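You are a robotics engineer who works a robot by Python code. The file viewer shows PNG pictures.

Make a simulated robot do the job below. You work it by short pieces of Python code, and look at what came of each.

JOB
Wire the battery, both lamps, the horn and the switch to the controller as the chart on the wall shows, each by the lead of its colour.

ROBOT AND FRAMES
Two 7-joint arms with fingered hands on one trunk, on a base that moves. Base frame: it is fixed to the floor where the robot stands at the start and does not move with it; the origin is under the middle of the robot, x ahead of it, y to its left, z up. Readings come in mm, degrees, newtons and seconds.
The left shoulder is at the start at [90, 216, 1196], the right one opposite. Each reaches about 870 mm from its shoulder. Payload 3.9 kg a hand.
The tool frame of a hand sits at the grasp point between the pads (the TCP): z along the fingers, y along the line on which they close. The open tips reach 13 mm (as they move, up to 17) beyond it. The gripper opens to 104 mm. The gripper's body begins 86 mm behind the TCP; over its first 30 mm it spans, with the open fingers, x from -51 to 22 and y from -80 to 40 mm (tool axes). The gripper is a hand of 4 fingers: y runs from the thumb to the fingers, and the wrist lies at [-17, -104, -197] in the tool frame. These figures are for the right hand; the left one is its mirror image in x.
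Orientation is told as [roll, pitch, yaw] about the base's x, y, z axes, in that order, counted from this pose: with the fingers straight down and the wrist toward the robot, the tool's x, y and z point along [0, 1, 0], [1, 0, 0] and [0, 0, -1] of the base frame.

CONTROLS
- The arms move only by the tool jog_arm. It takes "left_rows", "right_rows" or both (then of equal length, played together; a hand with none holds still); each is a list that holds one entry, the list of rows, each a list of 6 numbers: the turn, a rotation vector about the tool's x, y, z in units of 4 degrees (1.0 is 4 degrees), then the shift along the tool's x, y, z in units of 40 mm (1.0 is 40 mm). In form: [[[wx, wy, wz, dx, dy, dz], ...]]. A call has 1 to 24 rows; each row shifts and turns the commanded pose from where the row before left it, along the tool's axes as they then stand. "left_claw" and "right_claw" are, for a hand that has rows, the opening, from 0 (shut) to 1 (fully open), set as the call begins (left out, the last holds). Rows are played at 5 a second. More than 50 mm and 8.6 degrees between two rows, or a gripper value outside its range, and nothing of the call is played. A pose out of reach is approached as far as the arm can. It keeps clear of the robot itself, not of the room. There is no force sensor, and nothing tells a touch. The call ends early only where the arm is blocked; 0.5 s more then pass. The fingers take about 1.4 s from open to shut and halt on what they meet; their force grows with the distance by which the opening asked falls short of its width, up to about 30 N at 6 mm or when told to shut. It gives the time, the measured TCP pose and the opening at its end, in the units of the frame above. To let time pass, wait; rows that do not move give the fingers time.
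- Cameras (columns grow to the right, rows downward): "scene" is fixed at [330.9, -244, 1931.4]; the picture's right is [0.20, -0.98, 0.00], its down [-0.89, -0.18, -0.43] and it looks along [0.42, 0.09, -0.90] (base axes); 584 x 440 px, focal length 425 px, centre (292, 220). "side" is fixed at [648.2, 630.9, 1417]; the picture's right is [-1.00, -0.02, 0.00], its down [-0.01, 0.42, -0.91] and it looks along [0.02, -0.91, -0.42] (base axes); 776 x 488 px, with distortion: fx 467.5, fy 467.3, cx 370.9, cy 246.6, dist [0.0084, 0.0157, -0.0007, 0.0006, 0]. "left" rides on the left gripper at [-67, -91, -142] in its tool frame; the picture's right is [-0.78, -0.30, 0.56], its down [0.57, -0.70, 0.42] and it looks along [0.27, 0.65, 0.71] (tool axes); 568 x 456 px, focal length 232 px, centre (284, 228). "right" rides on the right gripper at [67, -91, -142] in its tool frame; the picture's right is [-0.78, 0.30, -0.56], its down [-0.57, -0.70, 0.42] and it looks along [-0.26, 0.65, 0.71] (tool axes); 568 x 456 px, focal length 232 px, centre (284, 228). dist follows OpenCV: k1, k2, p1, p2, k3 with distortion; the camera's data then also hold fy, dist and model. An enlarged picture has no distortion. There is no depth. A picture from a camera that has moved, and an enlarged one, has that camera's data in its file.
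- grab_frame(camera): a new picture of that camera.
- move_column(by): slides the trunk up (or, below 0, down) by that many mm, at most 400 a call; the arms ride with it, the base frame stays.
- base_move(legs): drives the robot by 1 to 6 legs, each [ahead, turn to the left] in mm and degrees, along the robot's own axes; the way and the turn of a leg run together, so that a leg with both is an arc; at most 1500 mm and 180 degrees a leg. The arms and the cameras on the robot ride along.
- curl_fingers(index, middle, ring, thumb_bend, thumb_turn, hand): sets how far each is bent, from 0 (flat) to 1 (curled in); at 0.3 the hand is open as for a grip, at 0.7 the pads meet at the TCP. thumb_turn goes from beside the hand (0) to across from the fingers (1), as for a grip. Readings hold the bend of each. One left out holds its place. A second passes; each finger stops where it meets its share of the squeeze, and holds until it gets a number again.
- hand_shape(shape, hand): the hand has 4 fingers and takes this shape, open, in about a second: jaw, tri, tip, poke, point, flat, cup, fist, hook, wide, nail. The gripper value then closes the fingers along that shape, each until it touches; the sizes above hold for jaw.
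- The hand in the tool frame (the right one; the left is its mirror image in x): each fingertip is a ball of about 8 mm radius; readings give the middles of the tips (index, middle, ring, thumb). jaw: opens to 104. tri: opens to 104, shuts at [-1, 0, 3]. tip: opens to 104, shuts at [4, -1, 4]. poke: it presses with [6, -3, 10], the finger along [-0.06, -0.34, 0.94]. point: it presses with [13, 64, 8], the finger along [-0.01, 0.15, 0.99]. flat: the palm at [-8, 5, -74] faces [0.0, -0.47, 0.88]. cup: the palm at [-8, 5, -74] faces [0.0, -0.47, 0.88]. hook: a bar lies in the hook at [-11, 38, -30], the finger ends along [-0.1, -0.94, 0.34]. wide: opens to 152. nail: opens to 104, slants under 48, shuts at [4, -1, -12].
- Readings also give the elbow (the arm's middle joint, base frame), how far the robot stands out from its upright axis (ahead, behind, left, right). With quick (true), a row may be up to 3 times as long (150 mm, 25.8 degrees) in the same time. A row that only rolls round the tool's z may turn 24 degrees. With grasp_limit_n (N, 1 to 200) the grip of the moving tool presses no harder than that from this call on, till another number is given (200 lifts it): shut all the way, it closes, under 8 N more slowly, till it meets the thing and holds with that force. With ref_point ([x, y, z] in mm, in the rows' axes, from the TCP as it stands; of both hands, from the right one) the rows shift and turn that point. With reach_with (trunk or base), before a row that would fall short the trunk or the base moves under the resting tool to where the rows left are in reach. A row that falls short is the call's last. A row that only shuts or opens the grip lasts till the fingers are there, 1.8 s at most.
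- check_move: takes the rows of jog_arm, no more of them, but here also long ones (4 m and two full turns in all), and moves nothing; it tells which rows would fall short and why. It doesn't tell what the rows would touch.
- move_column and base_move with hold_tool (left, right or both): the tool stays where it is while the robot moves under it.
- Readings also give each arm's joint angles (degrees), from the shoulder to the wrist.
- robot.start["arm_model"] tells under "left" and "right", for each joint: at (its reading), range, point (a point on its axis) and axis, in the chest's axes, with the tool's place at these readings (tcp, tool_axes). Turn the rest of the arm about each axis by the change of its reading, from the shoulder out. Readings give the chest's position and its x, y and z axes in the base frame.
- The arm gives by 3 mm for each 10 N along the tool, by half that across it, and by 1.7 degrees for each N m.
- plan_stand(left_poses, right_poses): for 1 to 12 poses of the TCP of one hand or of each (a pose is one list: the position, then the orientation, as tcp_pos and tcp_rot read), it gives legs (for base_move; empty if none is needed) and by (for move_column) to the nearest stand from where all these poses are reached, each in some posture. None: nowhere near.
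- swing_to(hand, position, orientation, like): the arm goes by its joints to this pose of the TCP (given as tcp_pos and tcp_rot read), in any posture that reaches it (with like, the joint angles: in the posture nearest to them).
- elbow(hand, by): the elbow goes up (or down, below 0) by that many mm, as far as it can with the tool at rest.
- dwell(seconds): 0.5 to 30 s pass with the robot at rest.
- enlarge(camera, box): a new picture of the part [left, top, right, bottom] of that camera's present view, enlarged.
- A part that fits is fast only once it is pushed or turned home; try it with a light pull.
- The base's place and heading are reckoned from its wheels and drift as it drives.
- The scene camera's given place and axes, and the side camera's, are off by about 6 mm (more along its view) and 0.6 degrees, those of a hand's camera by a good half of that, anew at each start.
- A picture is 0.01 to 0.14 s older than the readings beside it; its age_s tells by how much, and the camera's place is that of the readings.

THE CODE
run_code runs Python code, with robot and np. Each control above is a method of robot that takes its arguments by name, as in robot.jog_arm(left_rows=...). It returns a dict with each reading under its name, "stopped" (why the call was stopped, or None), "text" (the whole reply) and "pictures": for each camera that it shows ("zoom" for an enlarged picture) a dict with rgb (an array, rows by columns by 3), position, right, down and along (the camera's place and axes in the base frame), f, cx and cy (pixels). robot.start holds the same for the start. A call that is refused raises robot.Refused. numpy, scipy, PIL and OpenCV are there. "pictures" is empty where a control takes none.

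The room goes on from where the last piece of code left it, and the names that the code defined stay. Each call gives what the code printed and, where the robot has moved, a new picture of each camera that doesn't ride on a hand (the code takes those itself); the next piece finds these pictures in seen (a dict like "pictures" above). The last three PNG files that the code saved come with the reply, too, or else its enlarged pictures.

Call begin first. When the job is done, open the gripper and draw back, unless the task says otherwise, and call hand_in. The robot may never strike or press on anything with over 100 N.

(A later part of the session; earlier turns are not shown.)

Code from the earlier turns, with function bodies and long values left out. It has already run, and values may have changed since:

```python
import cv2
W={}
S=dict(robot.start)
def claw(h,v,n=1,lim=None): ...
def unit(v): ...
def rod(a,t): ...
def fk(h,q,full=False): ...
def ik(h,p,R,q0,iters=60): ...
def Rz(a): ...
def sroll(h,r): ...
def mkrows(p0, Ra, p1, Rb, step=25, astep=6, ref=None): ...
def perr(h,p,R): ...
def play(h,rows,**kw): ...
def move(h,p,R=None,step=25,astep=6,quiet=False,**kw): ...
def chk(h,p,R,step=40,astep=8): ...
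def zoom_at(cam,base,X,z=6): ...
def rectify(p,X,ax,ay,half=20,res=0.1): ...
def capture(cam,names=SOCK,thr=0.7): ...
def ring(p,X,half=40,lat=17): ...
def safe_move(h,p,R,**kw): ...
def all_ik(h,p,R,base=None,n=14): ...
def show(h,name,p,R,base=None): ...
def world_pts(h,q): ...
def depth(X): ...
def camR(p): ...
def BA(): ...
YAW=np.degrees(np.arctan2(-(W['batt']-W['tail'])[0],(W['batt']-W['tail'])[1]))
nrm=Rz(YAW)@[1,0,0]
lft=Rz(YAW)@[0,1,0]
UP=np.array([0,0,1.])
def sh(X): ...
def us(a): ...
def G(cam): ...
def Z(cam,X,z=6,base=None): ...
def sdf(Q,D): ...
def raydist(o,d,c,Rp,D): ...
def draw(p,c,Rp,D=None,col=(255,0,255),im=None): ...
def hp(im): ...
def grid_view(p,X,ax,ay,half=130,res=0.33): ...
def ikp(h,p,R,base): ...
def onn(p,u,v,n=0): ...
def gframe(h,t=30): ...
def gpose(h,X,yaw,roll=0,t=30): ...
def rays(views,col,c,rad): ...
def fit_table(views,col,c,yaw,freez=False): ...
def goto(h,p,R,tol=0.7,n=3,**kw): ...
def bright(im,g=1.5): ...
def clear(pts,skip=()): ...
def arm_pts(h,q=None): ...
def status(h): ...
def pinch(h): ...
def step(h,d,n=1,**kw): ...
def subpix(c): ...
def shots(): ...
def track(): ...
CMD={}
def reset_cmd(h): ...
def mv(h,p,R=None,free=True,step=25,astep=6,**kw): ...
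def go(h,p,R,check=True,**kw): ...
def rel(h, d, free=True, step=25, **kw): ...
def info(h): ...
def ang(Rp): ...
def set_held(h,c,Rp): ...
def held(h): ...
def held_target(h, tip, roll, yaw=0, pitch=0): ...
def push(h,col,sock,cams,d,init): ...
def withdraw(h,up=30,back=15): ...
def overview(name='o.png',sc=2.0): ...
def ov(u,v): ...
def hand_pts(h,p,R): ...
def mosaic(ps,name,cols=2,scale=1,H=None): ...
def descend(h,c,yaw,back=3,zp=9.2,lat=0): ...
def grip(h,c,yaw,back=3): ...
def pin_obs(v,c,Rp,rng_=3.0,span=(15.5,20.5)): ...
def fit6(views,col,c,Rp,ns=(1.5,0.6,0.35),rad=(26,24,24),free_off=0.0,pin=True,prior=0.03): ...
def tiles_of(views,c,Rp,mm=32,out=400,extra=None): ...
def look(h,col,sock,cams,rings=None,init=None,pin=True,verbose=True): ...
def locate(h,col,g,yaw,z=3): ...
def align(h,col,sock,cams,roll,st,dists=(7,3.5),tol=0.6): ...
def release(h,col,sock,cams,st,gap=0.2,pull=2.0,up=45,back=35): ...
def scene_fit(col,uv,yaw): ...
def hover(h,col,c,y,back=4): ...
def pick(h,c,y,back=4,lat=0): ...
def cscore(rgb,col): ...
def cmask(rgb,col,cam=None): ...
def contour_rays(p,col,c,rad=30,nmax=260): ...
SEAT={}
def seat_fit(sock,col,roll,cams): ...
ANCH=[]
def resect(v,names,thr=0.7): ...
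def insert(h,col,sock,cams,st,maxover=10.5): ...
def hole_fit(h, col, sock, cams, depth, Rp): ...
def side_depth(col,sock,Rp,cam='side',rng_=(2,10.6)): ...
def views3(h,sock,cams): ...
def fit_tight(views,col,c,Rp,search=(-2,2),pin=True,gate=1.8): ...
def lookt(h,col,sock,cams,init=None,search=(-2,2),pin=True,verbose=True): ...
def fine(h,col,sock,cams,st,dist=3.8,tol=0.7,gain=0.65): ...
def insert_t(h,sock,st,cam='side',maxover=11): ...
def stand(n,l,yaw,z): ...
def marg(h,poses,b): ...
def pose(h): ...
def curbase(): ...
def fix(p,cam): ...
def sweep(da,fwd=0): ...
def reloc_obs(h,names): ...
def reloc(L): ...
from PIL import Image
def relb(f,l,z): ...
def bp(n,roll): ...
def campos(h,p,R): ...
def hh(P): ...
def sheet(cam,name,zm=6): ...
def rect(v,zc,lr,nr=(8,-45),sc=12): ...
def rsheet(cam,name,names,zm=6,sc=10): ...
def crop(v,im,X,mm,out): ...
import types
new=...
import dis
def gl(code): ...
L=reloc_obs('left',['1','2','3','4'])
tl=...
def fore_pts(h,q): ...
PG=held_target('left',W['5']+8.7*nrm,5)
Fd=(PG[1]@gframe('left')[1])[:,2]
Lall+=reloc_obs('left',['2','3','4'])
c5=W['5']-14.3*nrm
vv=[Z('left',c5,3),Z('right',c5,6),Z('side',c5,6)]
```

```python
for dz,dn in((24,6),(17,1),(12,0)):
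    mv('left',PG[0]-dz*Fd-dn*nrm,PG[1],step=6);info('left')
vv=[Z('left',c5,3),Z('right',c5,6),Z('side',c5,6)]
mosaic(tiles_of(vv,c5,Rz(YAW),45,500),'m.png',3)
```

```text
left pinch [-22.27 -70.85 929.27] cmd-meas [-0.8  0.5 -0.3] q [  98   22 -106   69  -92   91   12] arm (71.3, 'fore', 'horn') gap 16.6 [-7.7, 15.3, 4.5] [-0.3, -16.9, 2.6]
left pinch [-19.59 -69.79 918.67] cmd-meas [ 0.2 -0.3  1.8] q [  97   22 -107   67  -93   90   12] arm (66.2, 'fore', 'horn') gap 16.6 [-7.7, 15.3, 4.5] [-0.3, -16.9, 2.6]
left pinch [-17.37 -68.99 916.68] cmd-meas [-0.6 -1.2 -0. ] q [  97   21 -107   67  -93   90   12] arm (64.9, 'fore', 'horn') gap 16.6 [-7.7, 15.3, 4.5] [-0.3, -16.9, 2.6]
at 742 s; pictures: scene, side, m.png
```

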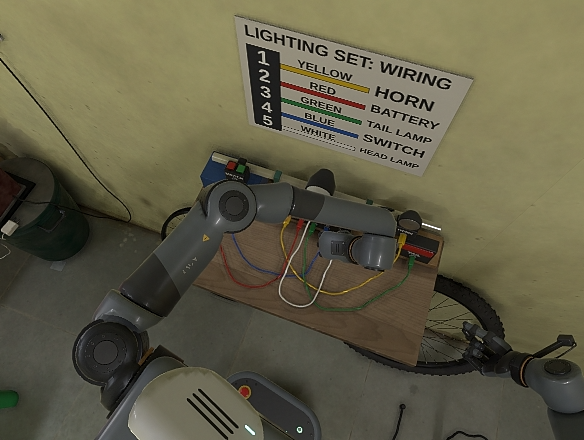

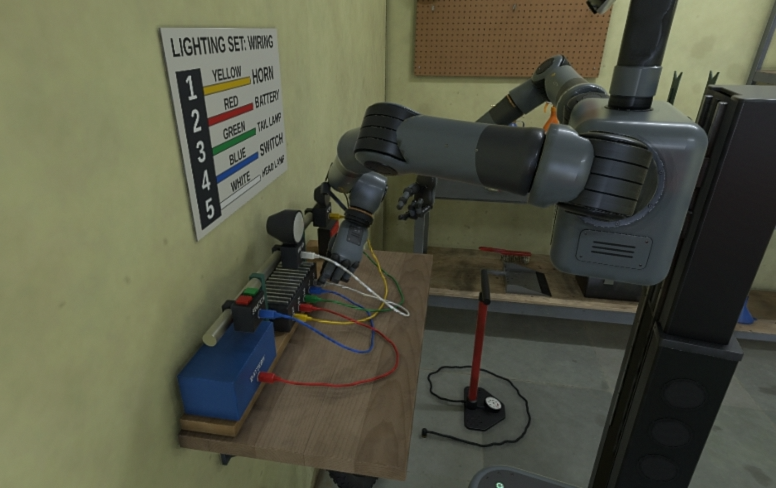

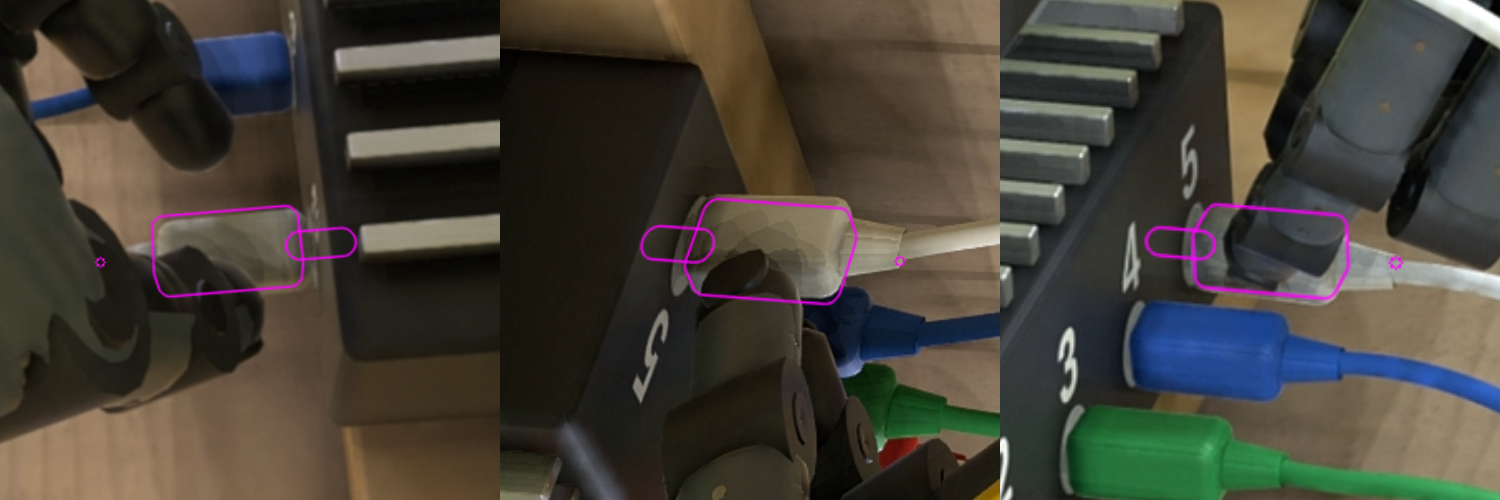

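```python
mv('left',PG[0]-6*Fd-0.7*lft-0.7*nrm,PG[1],step=4);info('left')
mv('left',PG[0]-0.5*lft-0.7*nrm-0.7*UP,PG[1],step=3,free=False);info('left')
vv=[Z('left',c5,3),Z('right',c5,6),Z('side',c5,6)]
mosaic(tiles_of(vv,c5,Rz(YAW),45,500),'m.png',3)
p,R=pose('left');print([sh(p+R@np.array(S['left_fingertips'][i])).round(1) for i in(0,3)])
```

```text
left pinch [-19.99 -71.26 910.18] cmd-meas [ 0.8 -0.5  0.4] q [  96   20 -107   66  -93   89   12] arm (65.9, 'fore', 'horn') gap 16.6 [-7.7, 15.3, 4.5] [-0.3, -16.9, 2.6]
left pinch [-21.42 -72.66 904.88] cmd-meas [ 2.5  0.4 -0.9] q [  96   20 -108   65  -93   89   12] arm (63.0, 'fore', 'horn') gap 17.3 [-8.5, 14.1, 3.9] [-0.3, -16.9, 2.6]
[array([-21.2, -57.1, 903.8]), array([-20.9, -89.1, 907. ])]
at 744 s; pictures: scene, side, m.png
```

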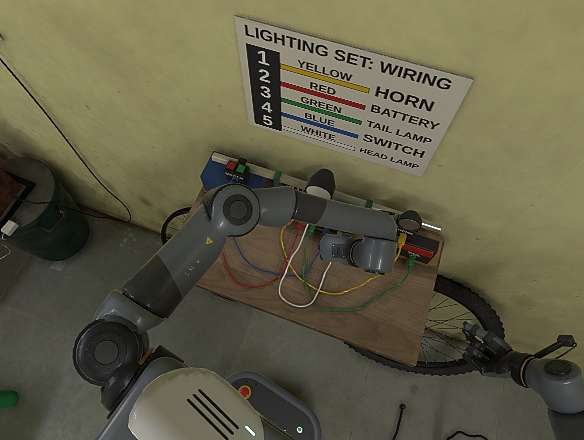

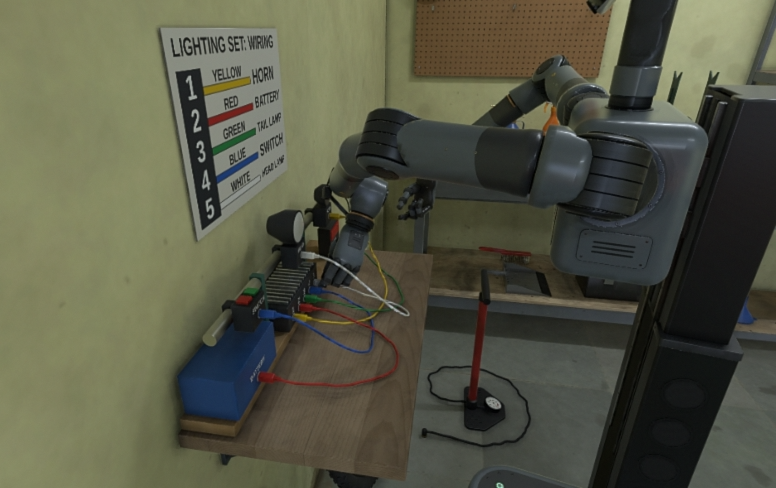

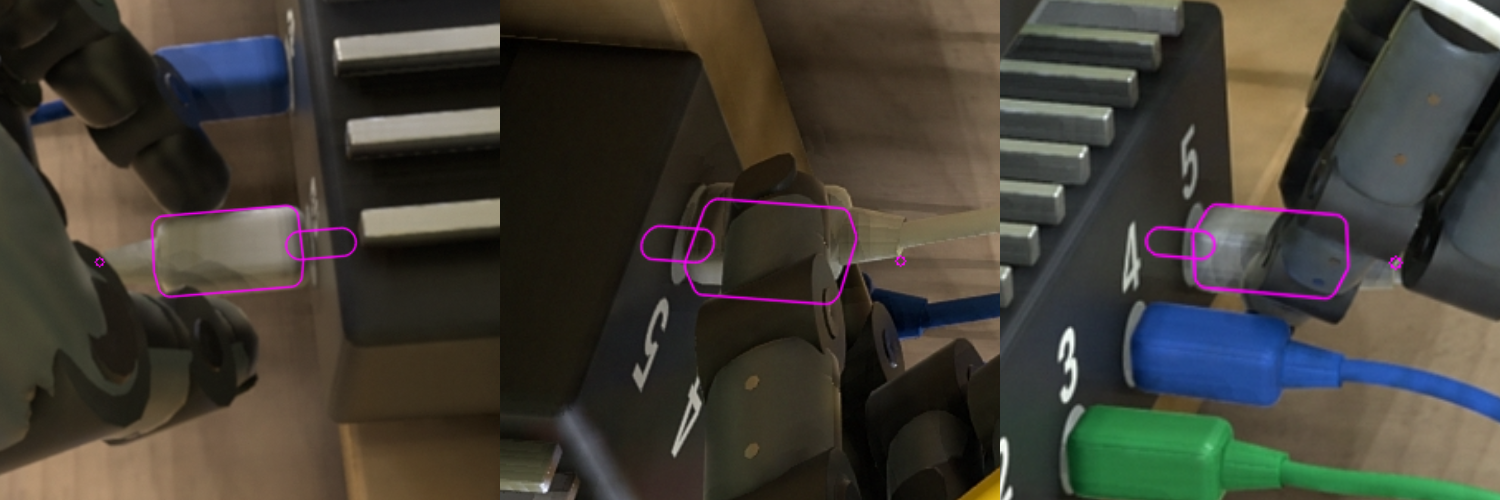

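```python
rel('left',[1.5,0.5,0],free=False,step=2);info('left')
claw('left',0,1,lim=20);claw('left',0,2);claw('left',0,2,lim=40);info('left')
def view5(name='m.png'):
    T=[]
    for cam,zm in(('left',3),('right',6),('side',6)):
        v=Z(cam,W['5']-10*nrm,zm)
        if cam!='side':
            ANCH[:]=['4','3'] if cam=='left' else ['tail'];resect(v,[])  if cam=='left' else None
        T+=tiles_of([v],W['5']-13.55*nrm,Rz(YAW),32,520)
    mosaic(T,name,3)
try: view5()
except Exception as e:
    print(e);vv=[Z('left',c5,3),Z('right',c5,6),Z('side',c5,6)];mosaic(tiles_of(vv,W['5']-13.55*nrm,Rz(YAW),32,520),'m.png',3)
```

```text
left pinch [-20.08 -72.88 903.88] cmd-meas [2.6 1.1 0.1] q [  96   20 -108   65  -93   89   12] arm (62.3, 'fore', 'horn') gap 17.3 [-7.5, 15.4, 4.2] [-0.3, -16.9, 2.6]
left pinch [-16.74 -71.4  903.78] cmd-meas [-0.7 -0.3  0.2] q [  96   20 -108   65  -93   89   12] arm (60.1, 'fore', 'horn') gap 6.2 [-8.5, 10.5, 4.3] [2.3, -11.2, 1.9]
at 747 s; pictures: scene, side, m.png
```

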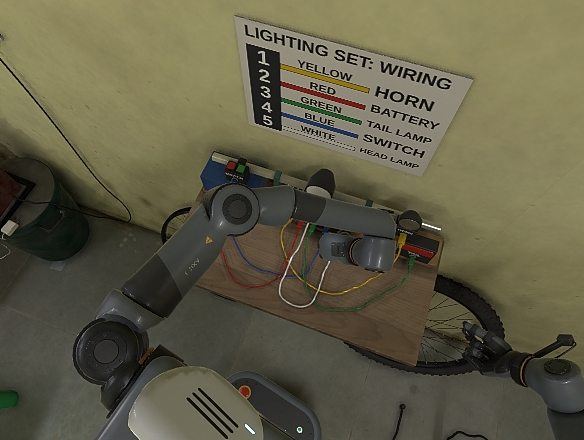

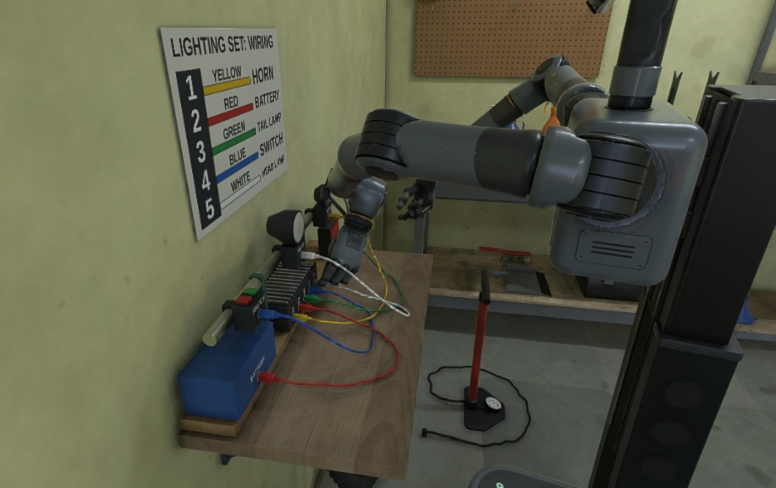

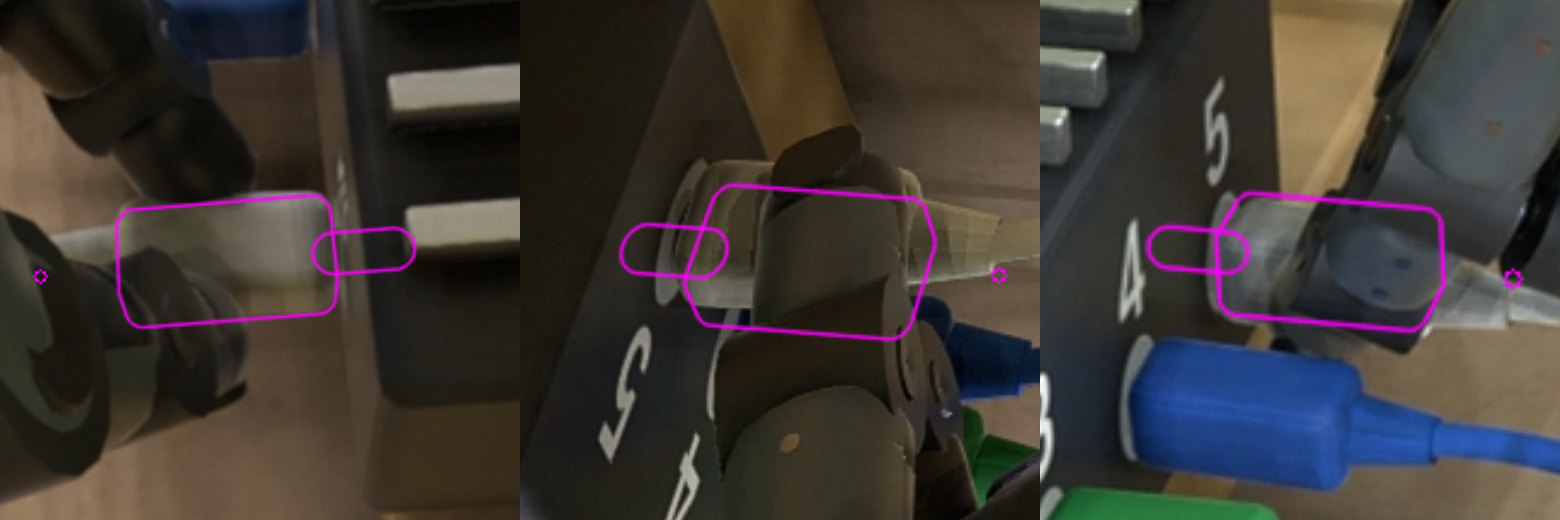

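```python
def view5(name='m.png',ret=False):
    T=[]
    for cam,zm in(('left',3),('right',6),('side',6)):
        v=Z(cam,W['5']-10*nrm,zm)
        if cam=='left': ANCH[:]=['4'];resect(v,[])
        T+=tiles_of([v],W['5']-13.55*nrm,Rz(YAW),32,520)
    if ret: return T
    mosaic(T,name,3)
def lag(h='left'): return (sh(CMD[h][0])-sh(pose(h)[0])).round(1)
rel('left',[1.5,0,1.5],free=False,step=1.5);print(lag());T=view5(ret=True)
rel('left',[2,0,0.5],free=False,step=1.5);print(lag());T+=view5(ret=True)
mosaic(T,'m.png',3);info('left')
```

```text
[ 0.7 -0.2  1.3]
[ 1.8 -0.5 -0.3]
left pinch [-15.76 -71.27 906.26] cmd-meas [ 1.8 -0.5 -0.3] q [  96   20 -107   65  -93   89   11] arm (59.1, 'fore', 'horn') gap 5.2 [-8.5, 10.5, 4.3] [2.9, -9.7, 2.7]
at 749 s; pictures: scene, side, m.png
```

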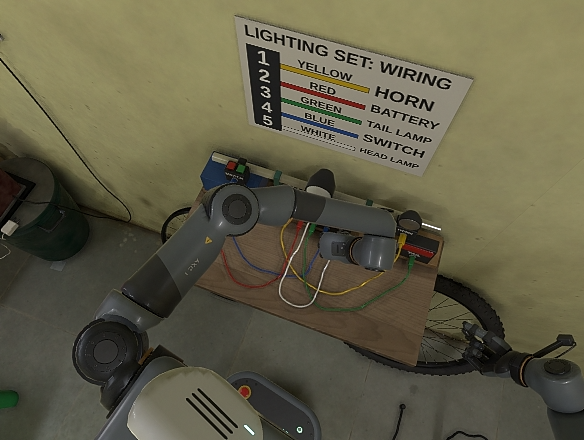

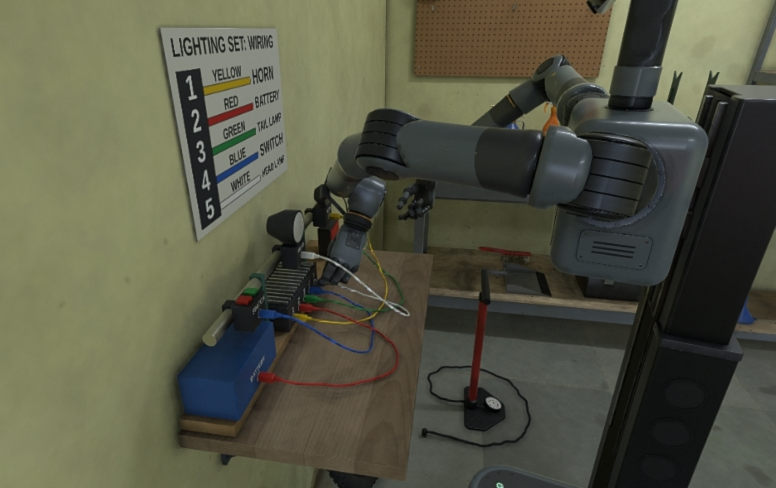

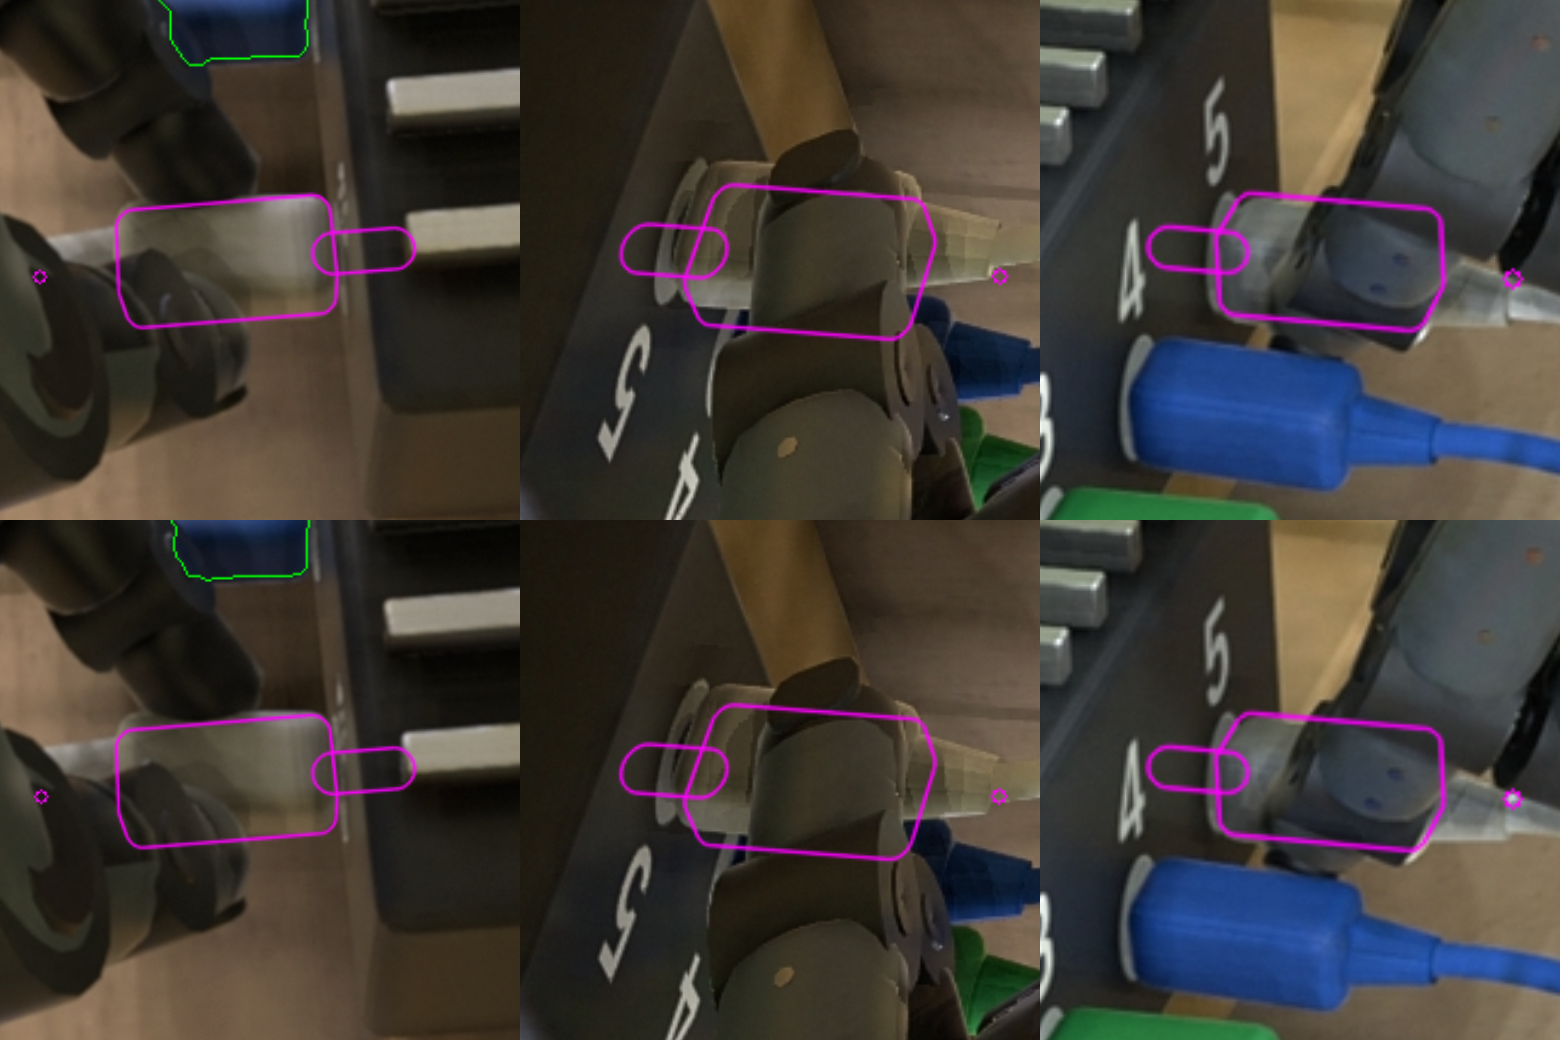

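```python
rel('left',[1.5,-1.3,0],free=False,step=1.5);print(lag());T=view5(ret=True)
rel('left',[2,-0.3,0],free=False,step=1.5);print(lag());T+=view5(ret=True)
mosaic(T,'m.png',3);info('left')
```

```text
[ 2.8 -1.4 -0.7]
[ 4.3 -1.4 -0.4]
left pinch [-14.76 -71.94 906.35] cmd-meas [ 4.3 -1.4 -0.4] q [  95   20 -107   64  -93   89   10] arm (57.5, 'fore', 'horn') gap 5.2 [-8.5, 10.5, 4.3] [1.8, -9.7, 2.8]
at 750 s; pictures: scene, side, m.png
```

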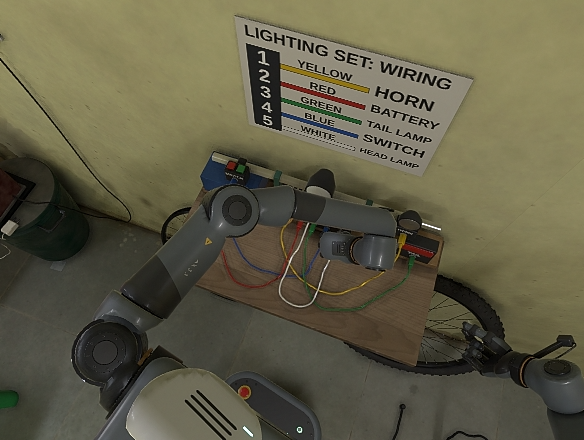

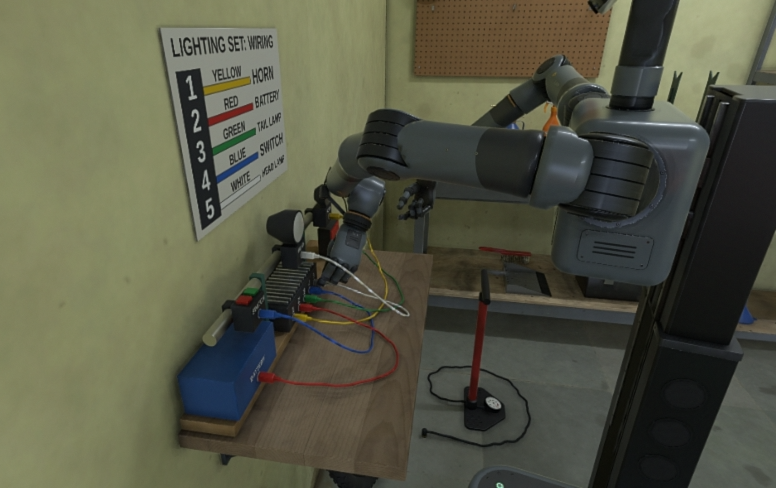

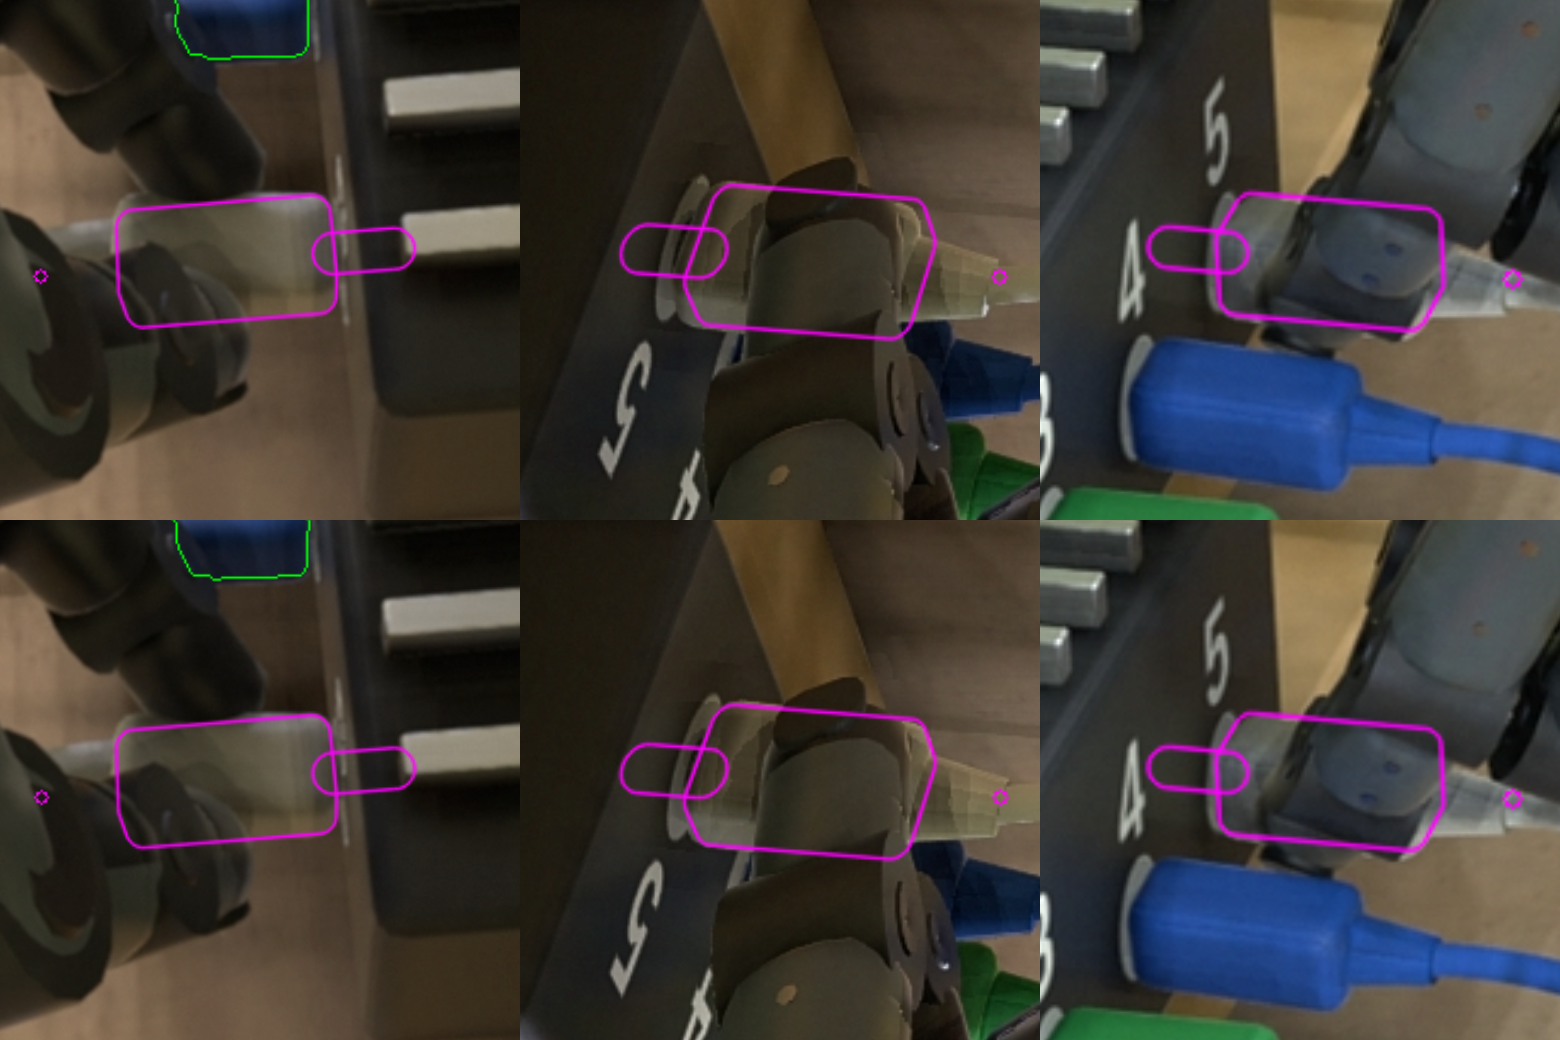

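```python
rel('left',[0,-1.5,-0.3],free=False,step=1.5);print(lag());T=view5(ret=True)
rel('left',[1,-1.0,0],free=False,step=1.5);print(lag());T+=view5(ret=True)
mosaic(T,'m.png',3);info('left')
```

```text
[ 4.5 -2.1  0. ]
[ 7.2 -2.3  0.2]
left pinch [-16.67 -73.5  905.44] cmd-meas [ 7.2 -2.3  0.2] q [  95   19 -107   63  -93   90   10] arm (57.8, 'fore', 'horn') gap 5.2 [-9.1, 11.0, 3.9] [0.4, -10.6, 2.2]
at 751 s; pictures: scene, side, m.png
```

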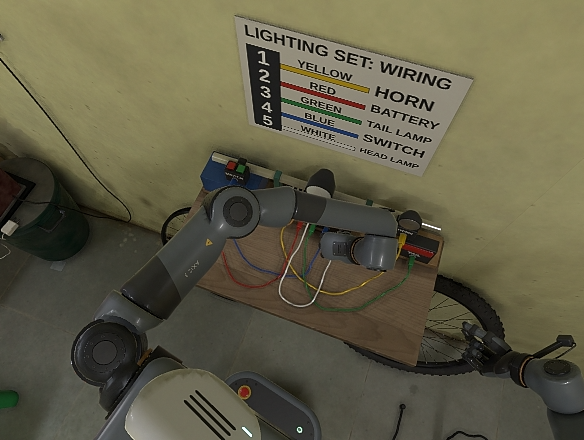

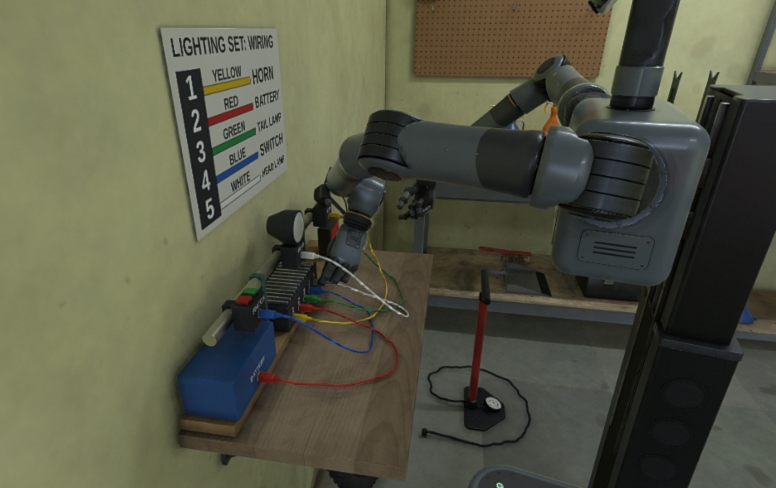

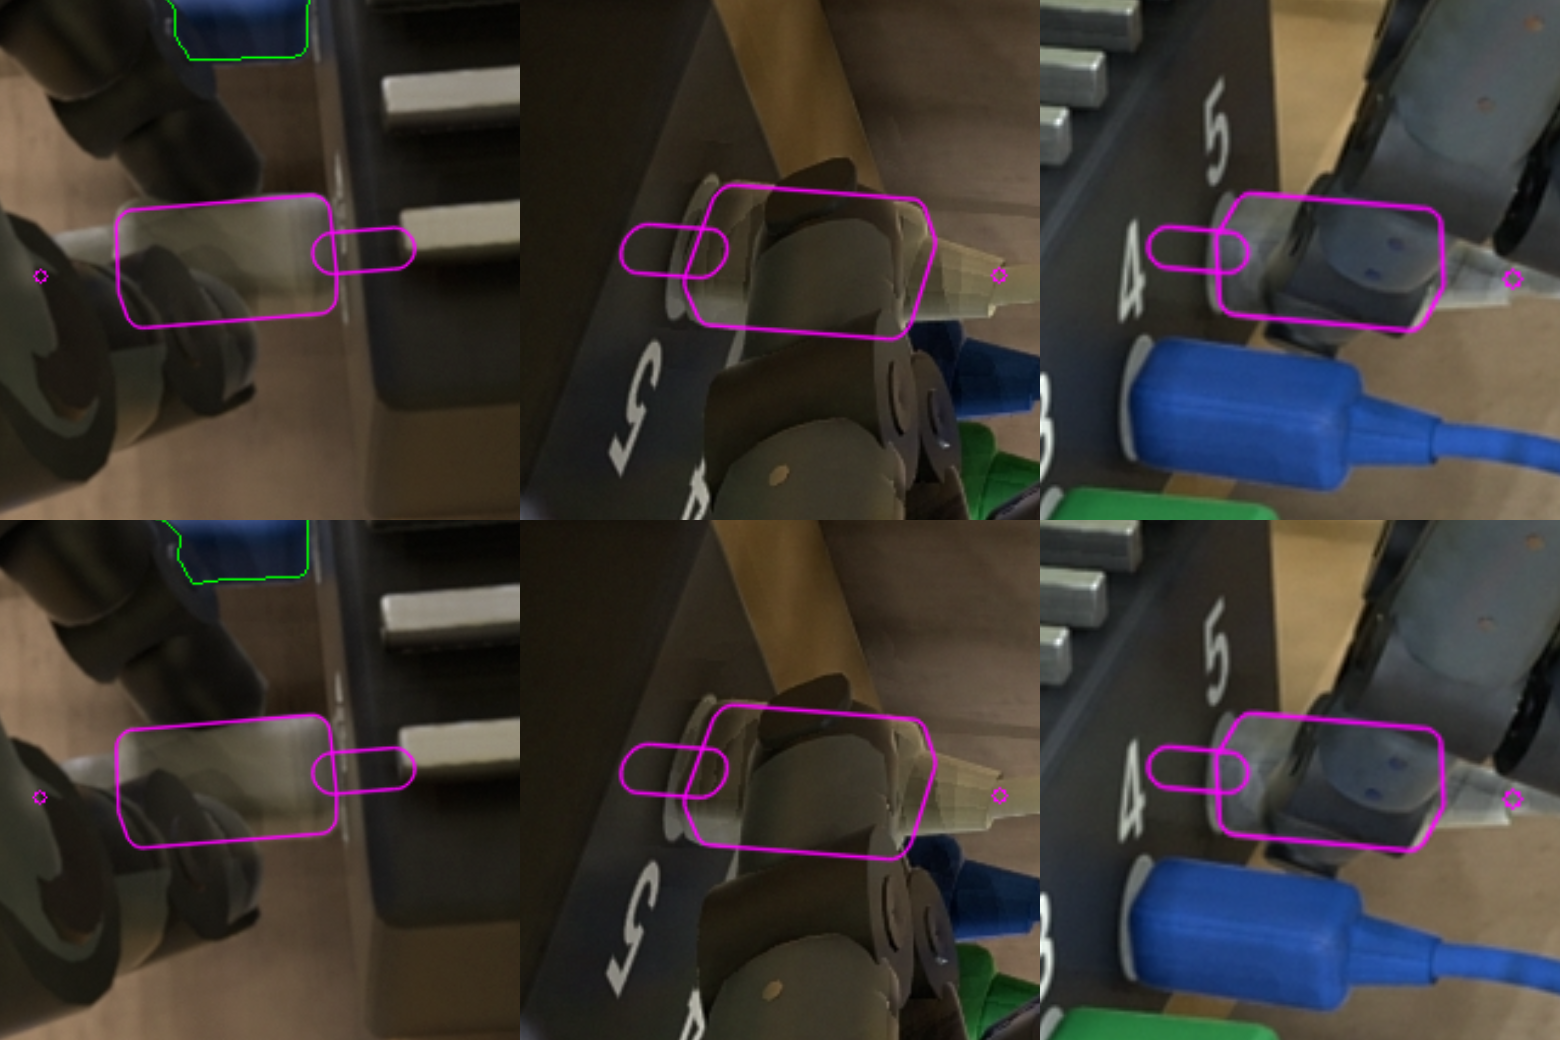

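```python
rel('left',[1.5,-0.5,-0.3],free=False,step=1.5);print(lag());view5();info('left')
rsheet('side','a.png',['3','4','5'])
```

```text
[ 7.6 -3.   0.4]
left pinch [-15.58 -73.34 904.93] cmd-meas [ 7.6 -3.   0.4] q [  95   19 -107   62  -93   90   10] arm (57.5, 'fore', 'horn') gap 5.3 [-9.1, 11.0, 3.9] [0.4, -10.6, 2.2]
at 752 s; pictures: scene, side, m.png, a.png
```

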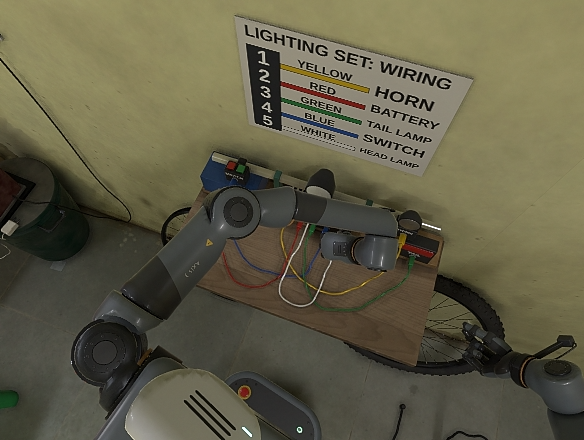

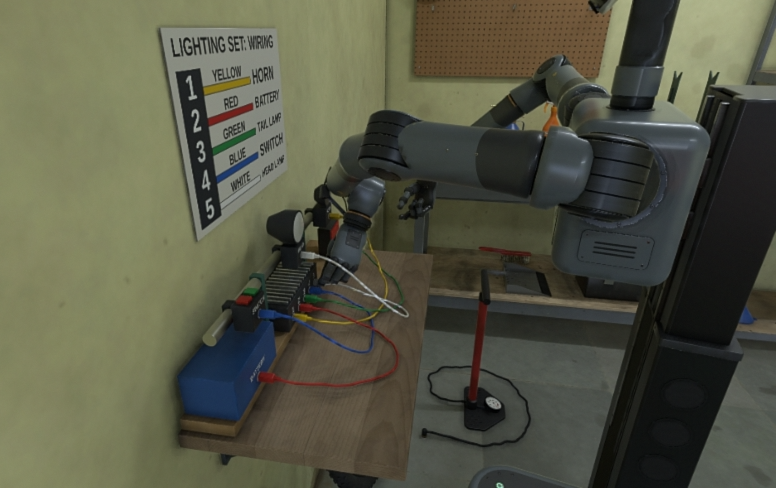

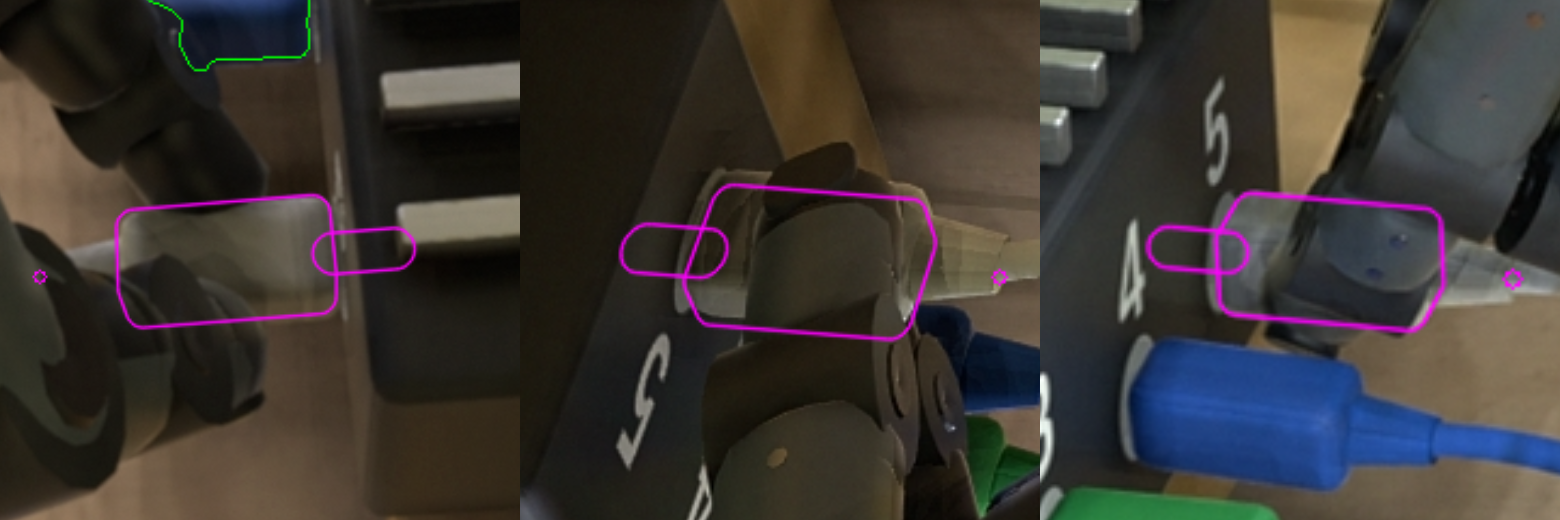

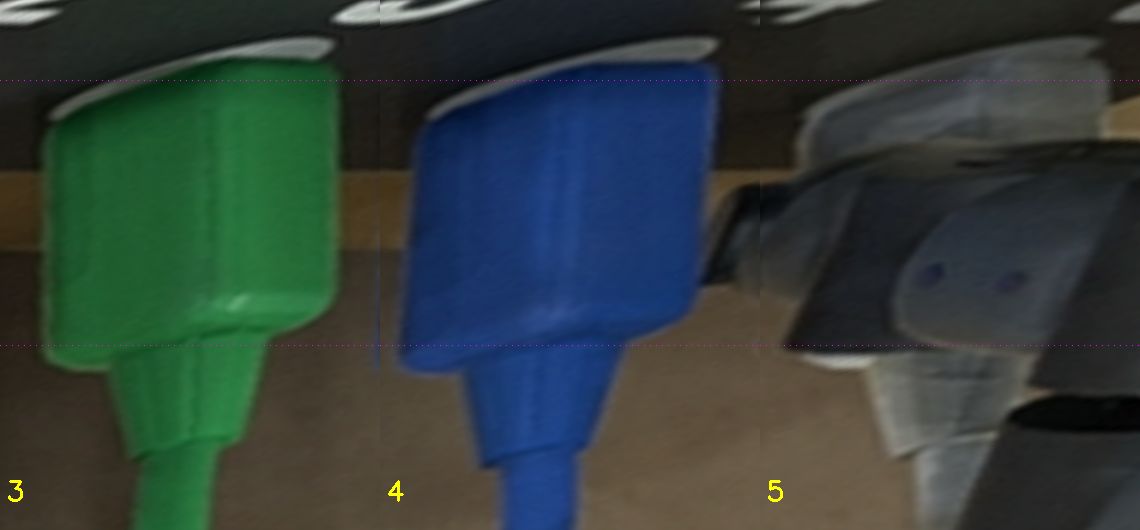

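```python
rel('left',[-4,1.0,0],free=False,step=2);print(lag());T=view5(ret=True)
rel('left',[-3,0.8,0],free=False,step=2);print(lag());T+=view5(ret=True)
mosaic(T,'m.png',3);info('left')
rsheet('side','a.png',['3','4','5'])
```

```text
[ 4.1 -2.2  0.5]
[ 1.5 -0.4  0. ]
left pinch [-16.49 -74.08 905.35] cmd-meas [ 1.5 -0.4  0. ] q [  96   19 -107   64  -93   89   11] arm (59.6, 'fore', 'horn') gap 5.3 [-9.1, 11.0, 3.9] [-0.2, -10.0, 1.6]
at 753 s; pictures: scene, side, m.png, a.png
```

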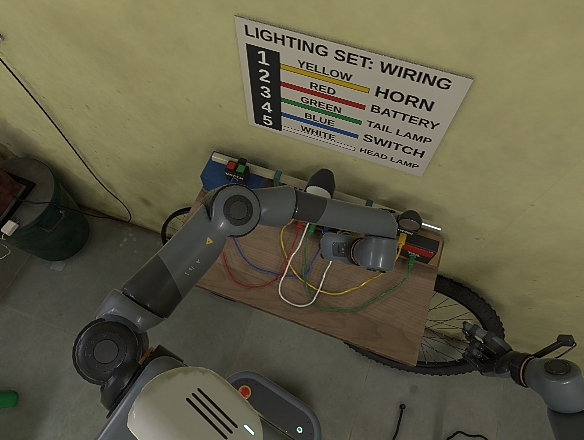

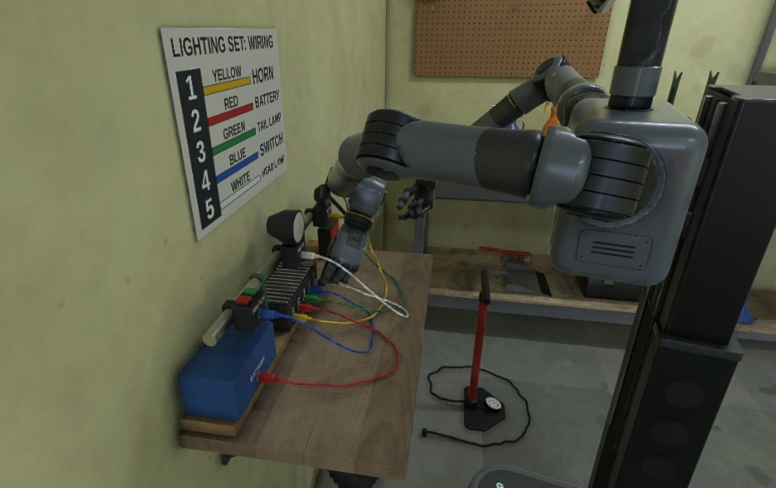

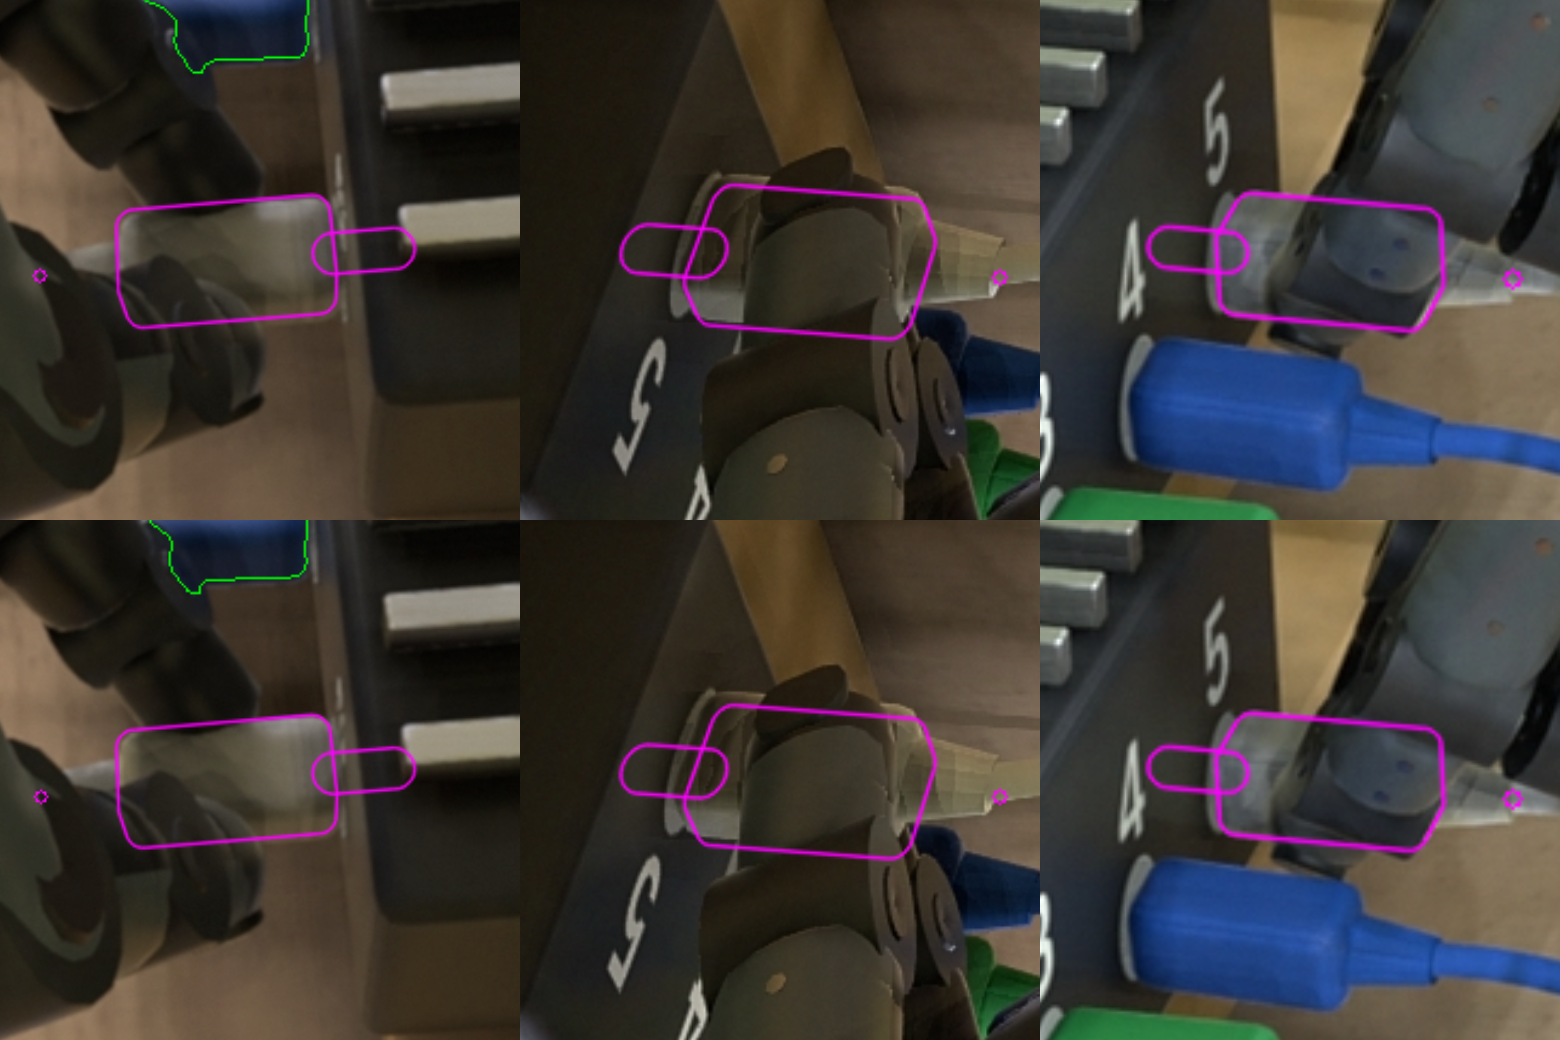

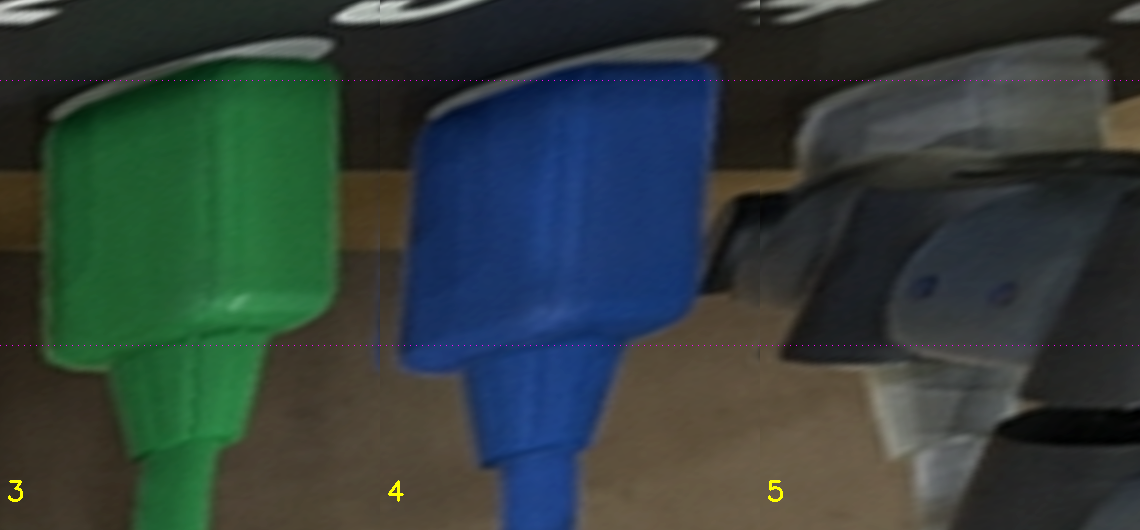

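```python
rel('left',[-0.8,0.8,0],free=False,step=2)
claw('left',0.165,3);info('left');view5('b.png')
withdraw('left',45,25);info('left')
rsheet('side','a.png',['2','3','4','5'])
```

```text
left pinch [-16.57 -74.24 906.28] cmd-meas [ 0.8  0.5 -0.9] q [  96   20 -107   65  -93   89   11] arm (60.1, 'fore', 'horn') gap 18.6 [-8.6, 14.8, 4.1] [0.3, -17.3, 2.8]
left pinch [-47.85 -69.66 953.58] cmd-meas [ 1.2 -0.1 -1.9] q [ 101   25 -105   76  -91   93   16] arm (99.0, 'fore', 'horn') gap 18.7 [-8.6, 14.8, 4.1] [0.3, -17.3, 2.8]
at 758 s; pictures: scene, side, b.png, a.png
```

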